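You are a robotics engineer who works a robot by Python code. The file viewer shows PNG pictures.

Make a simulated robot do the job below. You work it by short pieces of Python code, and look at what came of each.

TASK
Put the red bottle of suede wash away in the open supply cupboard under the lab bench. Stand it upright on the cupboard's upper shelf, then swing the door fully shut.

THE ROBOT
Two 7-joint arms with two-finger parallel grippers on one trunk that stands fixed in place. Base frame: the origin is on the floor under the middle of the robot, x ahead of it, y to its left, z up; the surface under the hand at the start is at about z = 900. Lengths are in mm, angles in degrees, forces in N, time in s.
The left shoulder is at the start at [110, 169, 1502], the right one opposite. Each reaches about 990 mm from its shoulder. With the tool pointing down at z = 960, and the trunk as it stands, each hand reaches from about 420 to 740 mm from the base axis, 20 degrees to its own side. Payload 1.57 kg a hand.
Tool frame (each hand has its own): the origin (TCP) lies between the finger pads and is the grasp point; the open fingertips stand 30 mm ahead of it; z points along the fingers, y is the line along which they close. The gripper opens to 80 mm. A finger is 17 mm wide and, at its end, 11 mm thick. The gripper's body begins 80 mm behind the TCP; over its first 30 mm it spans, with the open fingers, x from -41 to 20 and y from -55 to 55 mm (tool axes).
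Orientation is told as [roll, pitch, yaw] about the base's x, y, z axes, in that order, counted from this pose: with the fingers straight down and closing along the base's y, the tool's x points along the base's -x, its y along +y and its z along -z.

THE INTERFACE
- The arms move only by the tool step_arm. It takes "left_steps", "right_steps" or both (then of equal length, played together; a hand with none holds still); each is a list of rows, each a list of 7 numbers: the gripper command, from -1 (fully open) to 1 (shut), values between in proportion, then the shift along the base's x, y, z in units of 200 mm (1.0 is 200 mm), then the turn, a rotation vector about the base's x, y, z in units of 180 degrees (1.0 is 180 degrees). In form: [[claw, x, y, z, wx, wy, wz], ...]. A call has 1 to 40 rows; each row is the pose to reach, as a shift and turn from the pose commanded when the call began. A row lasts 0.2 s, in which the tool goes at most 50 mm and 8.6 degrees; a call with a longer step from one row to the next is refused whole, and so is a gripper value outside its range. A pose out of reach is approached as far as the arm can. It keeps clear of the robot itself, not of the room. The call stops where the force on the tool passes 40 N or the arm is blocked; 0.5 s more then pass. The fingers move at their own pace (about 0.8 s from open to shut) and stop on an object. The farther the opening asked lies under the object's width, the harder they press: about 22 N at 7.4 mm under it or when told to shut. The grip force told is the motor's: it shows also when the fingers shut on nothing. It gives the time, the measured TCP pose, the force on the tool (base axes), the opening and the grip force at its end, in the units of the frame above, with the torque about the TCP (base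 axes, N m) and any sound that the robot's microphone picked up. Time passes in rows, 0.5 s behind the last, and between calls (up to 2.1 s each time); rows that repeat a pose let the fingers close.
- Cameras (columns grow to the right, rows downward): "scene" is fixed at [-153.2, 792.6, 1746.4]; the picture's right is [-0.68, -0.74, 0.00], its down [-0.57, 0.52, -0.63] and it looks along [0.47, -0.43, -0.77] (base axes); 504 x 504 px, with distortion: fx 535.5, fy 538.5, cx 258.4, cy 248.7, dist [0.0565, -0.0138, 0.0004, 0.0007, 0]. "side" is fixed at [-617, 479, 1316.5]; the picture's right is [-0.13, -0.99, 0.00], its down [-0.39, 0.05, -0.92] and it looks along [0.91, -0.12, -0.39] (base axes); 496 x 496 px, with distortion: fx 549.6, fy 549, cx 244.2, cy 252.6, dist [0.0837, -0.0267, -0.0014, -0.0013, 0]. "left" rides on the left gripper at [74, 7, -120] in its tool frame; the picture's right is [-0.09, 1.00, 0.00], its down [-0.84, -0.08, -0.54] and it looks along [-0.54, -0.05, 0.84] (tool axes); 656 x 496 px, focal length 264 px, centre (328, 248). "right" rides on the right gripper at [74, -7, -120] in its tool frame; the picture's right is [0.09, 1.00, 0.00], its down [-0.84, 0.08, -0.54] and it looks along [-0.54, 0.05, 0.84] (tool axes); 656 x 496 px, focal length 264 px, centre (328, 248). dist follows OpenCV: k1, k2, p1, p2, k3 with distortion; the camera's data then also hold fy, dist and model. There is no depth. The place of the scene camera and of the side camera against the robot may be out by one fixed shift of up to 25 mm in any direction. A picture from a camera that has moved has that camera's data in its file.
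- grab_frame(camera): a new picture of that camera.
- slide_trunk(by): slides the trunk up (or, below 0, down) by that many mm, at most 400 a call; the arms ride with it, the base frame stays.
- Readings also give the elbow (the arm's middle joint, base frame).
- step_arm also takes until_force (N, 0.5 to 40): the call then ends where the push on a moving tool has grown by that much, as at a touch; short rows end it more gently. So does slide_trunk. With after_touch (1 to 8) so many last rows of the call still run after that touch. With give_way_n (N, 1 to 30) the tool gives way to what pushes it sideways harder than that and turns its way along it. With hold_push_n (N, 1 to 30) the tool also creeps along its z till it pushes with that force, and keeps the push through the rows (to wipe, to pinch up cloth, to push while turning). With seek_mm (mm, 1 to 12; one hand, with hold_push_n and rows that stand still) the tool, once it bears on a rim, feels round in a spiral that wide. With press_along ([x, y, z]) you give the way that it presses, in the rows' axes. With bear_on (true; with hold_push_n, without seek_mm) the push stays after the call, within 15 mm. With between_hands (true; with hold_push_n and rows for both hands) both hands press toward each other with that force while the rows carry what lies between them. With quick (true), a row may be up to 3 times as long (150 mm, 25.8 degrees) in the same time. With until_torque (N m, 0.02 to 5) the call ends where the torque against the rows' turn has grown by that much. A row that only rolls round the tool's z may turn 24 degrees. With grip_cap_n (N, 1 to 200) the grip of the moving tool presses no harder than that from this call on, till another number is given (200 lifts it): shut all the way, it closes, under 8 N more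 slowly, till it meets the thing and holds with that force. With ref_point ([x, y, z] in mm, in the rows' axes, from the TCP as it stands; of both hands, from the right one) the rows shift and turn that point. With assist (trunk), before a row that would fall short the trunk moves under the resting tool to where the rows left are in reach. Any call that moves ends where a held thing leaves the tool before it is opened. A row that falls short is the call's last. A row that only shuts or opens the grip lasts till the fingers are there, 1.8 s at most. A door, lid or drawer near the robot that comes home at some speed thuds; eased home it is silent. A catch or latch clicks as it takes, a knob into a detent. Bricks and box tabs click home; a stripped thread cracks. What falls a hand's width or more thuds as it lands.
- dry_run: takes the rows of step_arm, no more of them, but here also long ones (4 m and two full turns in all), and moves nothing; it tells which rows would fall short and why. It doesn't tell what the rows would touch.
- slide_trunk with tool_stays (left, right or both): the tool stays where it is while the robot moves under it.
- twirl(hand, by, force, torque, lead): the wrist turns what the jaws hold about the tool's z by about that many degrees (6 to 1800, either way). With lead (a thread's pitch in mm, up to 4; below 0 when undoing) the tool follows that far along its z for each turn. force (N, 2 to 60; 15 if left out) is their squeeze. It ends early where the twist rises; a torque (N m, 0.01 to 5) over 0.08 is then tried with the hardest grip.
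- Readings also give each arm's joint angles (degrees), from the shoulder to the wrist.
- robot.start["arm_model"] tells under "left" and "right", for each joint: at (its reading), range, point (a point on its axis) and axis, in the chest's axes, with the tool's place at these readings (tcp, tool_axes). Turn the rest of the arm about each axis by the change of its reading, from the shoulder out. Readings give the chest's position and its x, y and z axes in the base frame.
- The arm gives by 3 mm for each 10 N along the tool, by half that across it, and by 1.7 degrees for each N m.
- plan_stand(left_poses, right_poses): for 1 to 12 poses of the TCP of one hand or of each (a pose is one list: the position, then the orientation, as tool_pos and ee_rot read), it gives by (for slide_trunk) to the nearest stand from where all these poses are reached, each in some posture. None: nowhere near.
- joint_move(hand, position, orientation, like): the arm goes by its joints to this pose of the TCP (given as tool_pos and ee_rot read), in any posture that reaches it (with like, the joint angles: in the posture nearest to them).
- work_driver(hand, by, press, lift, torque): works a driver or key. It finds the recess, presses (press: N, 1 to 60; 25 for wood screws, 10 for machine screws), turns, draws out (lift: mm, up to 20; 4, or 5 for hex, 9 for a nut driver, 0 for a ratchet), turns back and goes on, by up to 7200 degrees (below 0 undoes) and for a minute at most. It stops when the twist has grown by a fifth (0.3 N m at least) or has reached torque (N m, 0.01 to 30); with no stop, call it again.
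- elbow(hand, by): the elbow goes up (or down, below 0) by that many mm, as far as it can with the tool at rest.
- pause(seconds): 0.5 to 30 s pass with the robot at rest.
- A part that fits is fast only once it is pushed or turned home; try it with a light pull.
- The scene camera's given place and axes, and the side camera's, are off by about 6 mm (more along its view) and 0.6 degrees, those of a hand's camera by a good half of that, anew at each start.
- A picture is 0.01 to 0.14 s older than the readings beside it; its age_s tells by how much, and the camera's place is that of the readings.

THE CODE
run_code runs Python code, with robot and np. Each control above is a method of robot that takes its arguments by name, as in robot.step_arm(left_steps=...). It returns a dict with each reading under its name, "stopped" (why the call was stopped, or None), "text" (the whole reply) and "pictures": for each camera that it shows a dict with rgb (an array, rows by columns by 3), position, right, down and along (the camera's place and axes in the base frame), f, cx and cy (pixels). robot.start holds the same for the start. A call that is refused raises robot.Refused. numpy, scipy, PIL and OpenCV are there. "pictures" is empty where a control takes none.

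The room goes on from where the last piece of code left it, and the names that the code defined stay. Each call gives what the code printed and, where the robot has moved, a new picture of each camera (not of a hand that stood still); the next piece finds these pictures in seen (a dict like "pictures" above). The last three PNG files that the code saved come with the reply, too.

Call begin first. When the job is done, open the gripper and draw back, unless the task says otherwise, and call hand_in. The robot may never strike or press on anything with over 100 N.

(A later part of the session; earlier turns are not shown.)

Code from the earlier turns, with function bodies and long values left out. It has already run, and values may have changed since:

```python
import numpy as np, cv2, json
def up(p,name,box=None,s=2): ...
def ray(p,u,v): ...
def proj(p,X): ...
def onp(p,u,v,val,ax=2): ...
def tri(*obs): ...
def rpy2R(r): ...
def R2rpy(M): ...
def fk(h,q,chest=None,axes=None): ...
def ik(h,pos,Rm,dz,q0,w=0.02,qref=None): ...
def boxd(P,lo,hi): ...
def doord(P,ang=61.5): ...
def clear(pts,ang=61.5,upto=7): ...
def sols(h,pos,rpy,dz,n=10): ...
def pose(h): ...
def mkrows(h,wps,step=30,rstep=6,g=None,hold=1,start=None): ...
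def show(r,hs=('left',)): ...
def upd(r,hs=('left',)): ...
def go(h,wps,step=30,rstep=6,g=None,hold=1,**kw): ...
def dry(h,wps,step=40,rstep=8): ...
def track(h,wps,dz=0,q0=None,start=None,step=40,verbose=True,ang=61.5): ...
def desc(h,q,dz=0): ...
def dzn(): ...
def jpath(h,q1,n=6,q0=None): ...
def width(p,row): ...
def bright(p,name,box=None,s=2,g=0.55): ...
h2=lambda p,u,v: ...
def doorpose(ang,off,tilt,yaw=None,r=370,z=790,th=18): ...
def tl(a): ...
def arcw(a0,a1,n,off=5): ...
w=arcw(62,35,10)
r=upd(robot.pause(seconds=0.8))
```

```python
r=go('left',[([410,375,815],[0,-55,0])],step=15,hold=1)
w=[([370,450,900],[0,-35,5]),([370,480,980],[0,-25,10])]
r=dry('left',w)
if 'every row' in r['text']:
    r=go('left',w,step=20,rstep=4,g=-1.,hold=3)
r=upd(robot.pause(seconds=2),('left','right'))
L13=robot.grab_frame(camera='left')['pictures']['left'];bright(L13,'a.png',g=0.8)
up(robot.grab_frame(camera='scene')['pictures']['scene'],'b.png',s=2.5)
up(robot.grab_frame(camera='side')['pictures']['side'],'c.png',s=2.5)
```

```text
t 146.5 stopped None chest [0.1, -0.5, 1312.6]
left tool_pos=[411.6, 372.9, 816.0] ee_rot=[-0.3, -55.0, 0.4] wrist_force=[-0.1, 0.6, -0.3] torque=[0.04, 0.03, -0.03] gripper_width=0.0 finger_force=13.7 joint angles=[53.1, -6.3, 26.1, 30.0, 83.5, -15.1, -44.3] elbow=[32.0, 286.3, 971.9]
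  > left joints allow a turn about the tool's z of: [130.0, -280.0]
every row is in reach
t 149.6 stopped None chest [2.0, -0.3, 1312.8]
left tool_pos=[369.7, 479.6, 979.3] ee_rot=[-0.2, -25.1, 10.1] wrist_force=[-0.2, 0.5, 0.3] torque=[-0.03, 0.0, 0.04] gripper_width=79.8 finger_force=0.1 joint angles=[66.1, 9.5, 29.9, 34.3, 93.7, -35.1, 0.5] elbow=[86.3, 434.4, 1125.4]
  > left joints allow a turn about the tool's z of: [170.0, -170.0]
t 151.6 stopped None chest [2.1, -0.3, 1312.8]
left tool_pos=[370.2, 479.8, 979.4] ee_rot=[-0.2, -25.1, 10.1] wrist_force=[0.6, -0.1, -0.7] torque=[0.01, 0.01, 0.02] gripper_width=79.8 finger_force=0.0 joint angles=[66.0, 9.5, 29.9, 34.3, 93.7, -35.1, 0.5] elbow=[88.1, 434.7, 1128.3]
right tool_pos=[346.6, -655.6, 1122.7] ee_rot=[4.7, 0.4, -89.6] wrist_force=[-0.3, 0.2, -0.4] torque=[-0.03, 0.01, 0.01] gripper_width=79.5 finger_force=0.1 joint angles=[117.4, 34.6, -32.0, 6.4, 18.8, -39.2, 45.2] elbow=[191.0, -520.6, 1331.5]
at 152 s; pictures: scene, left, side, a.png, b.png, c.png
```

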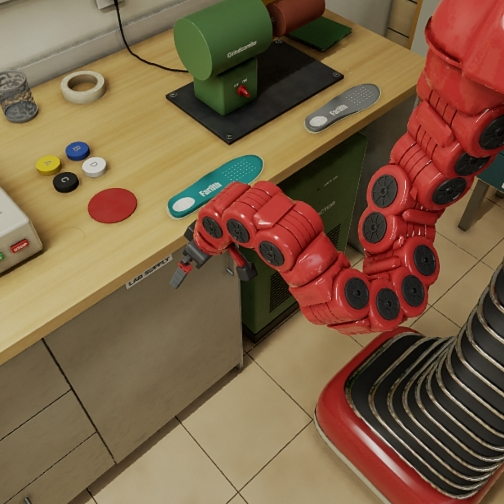

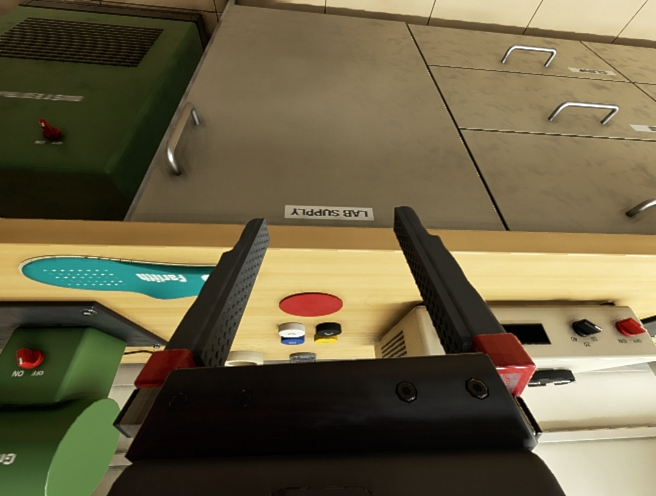

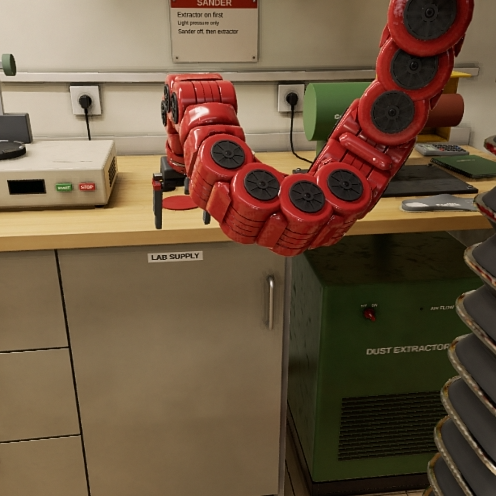

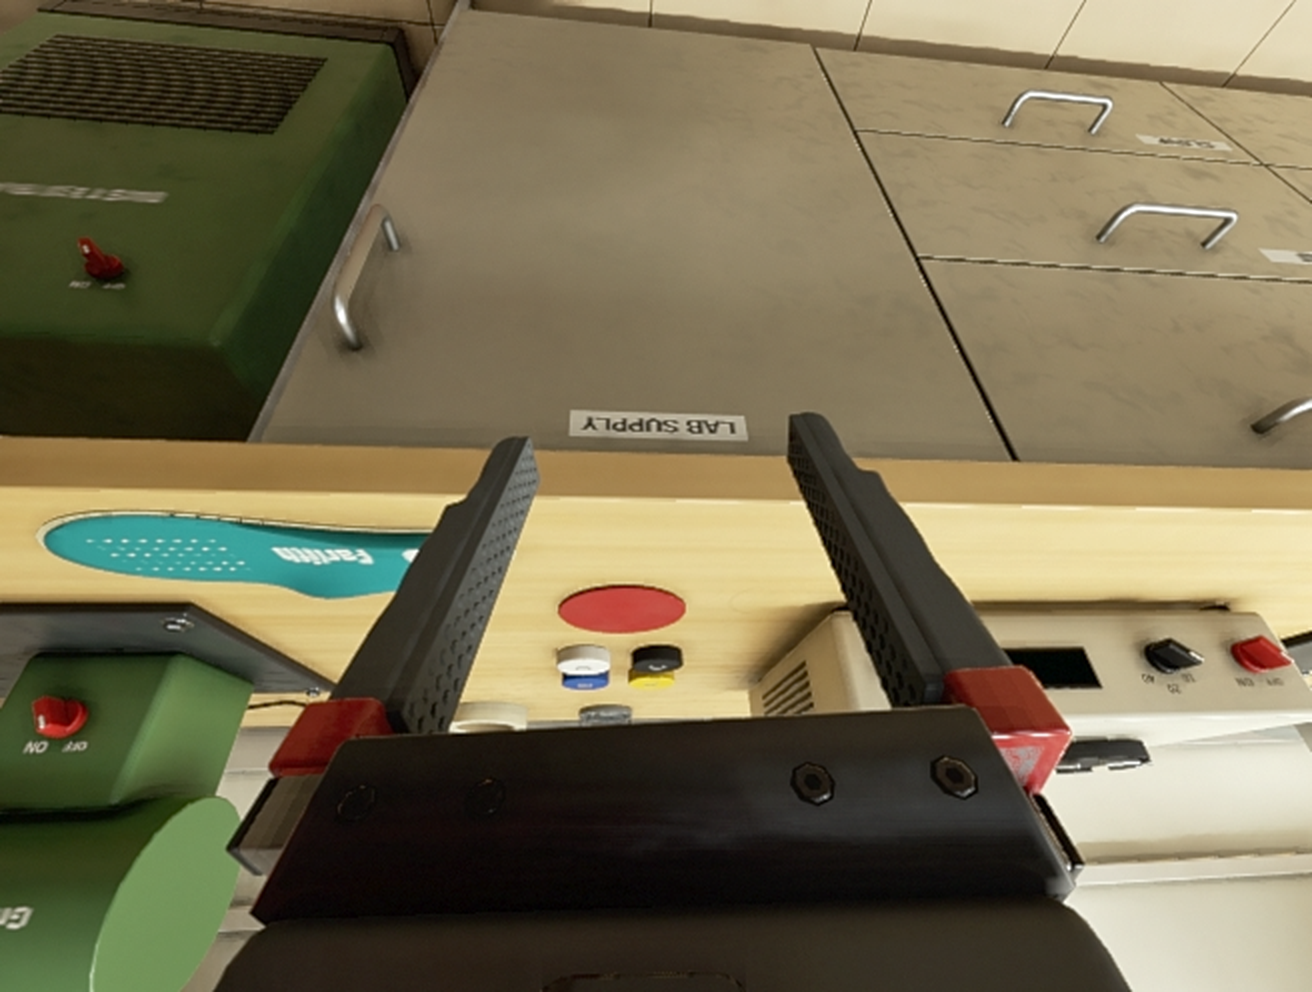

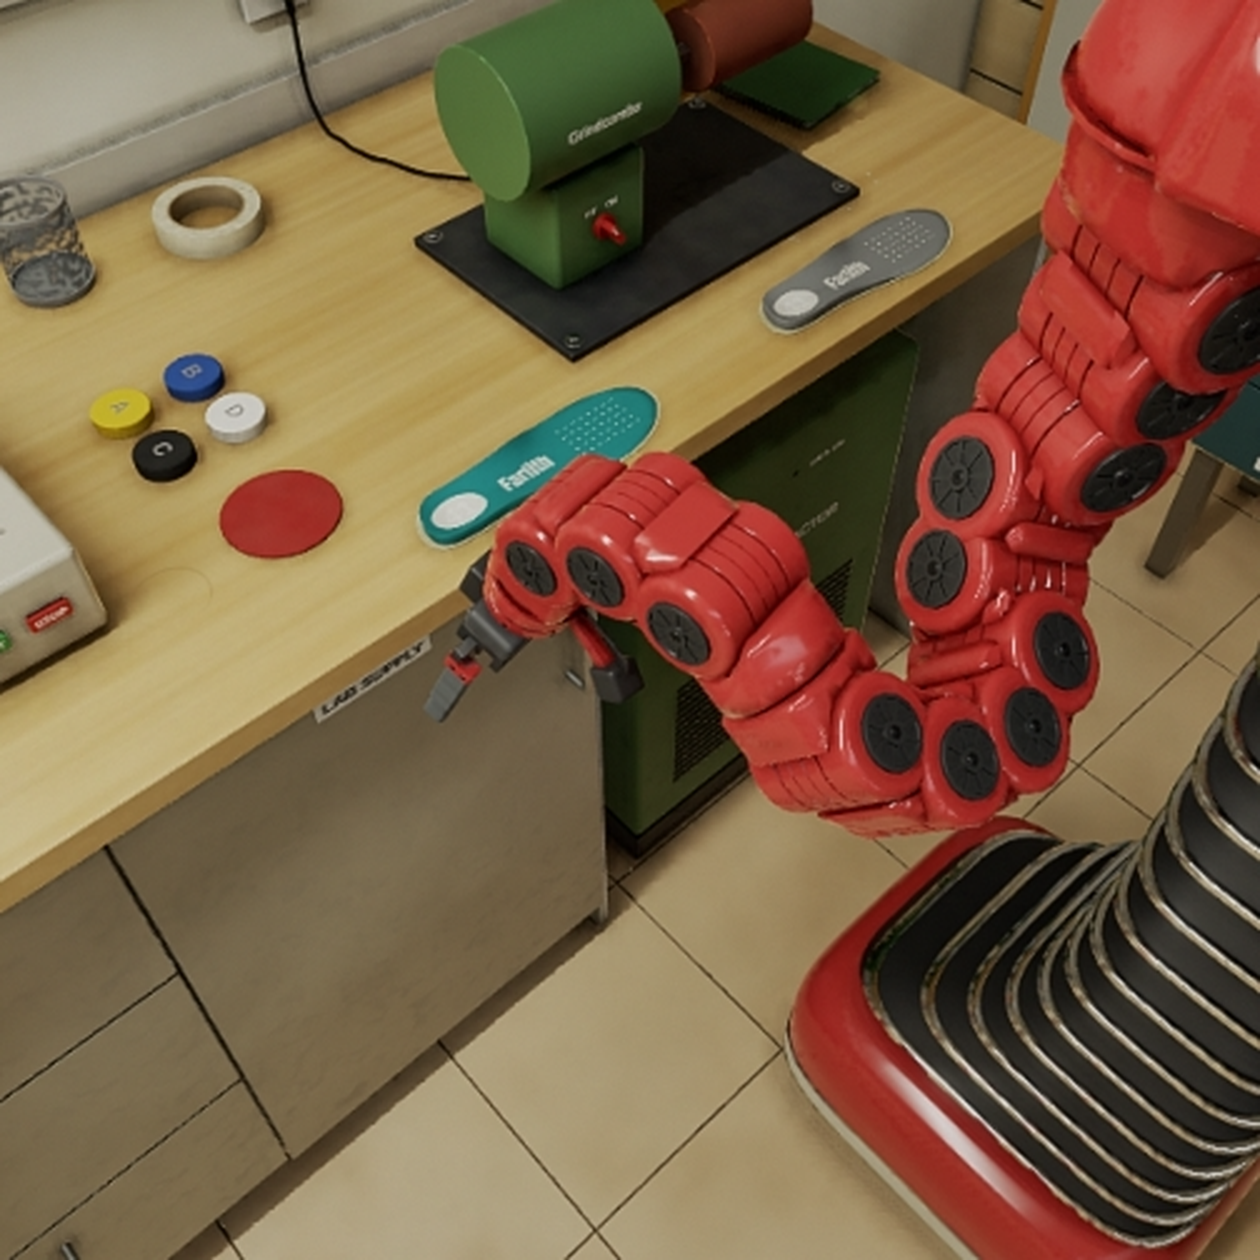

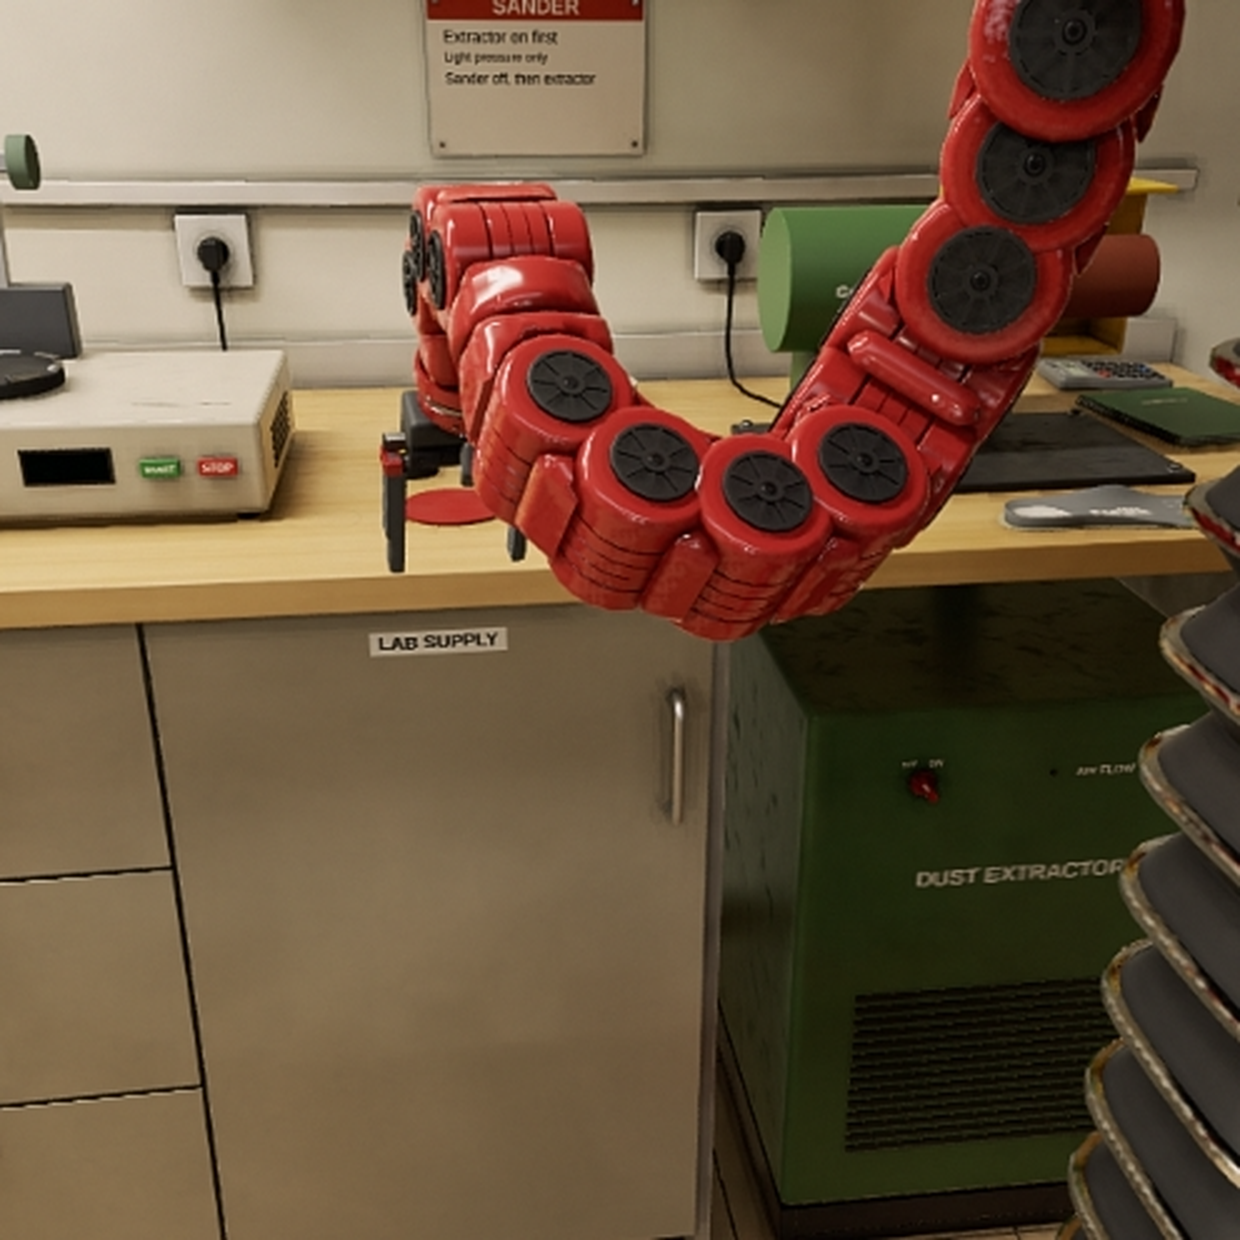

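Request:
hand_in()

```text
Handed in.
```

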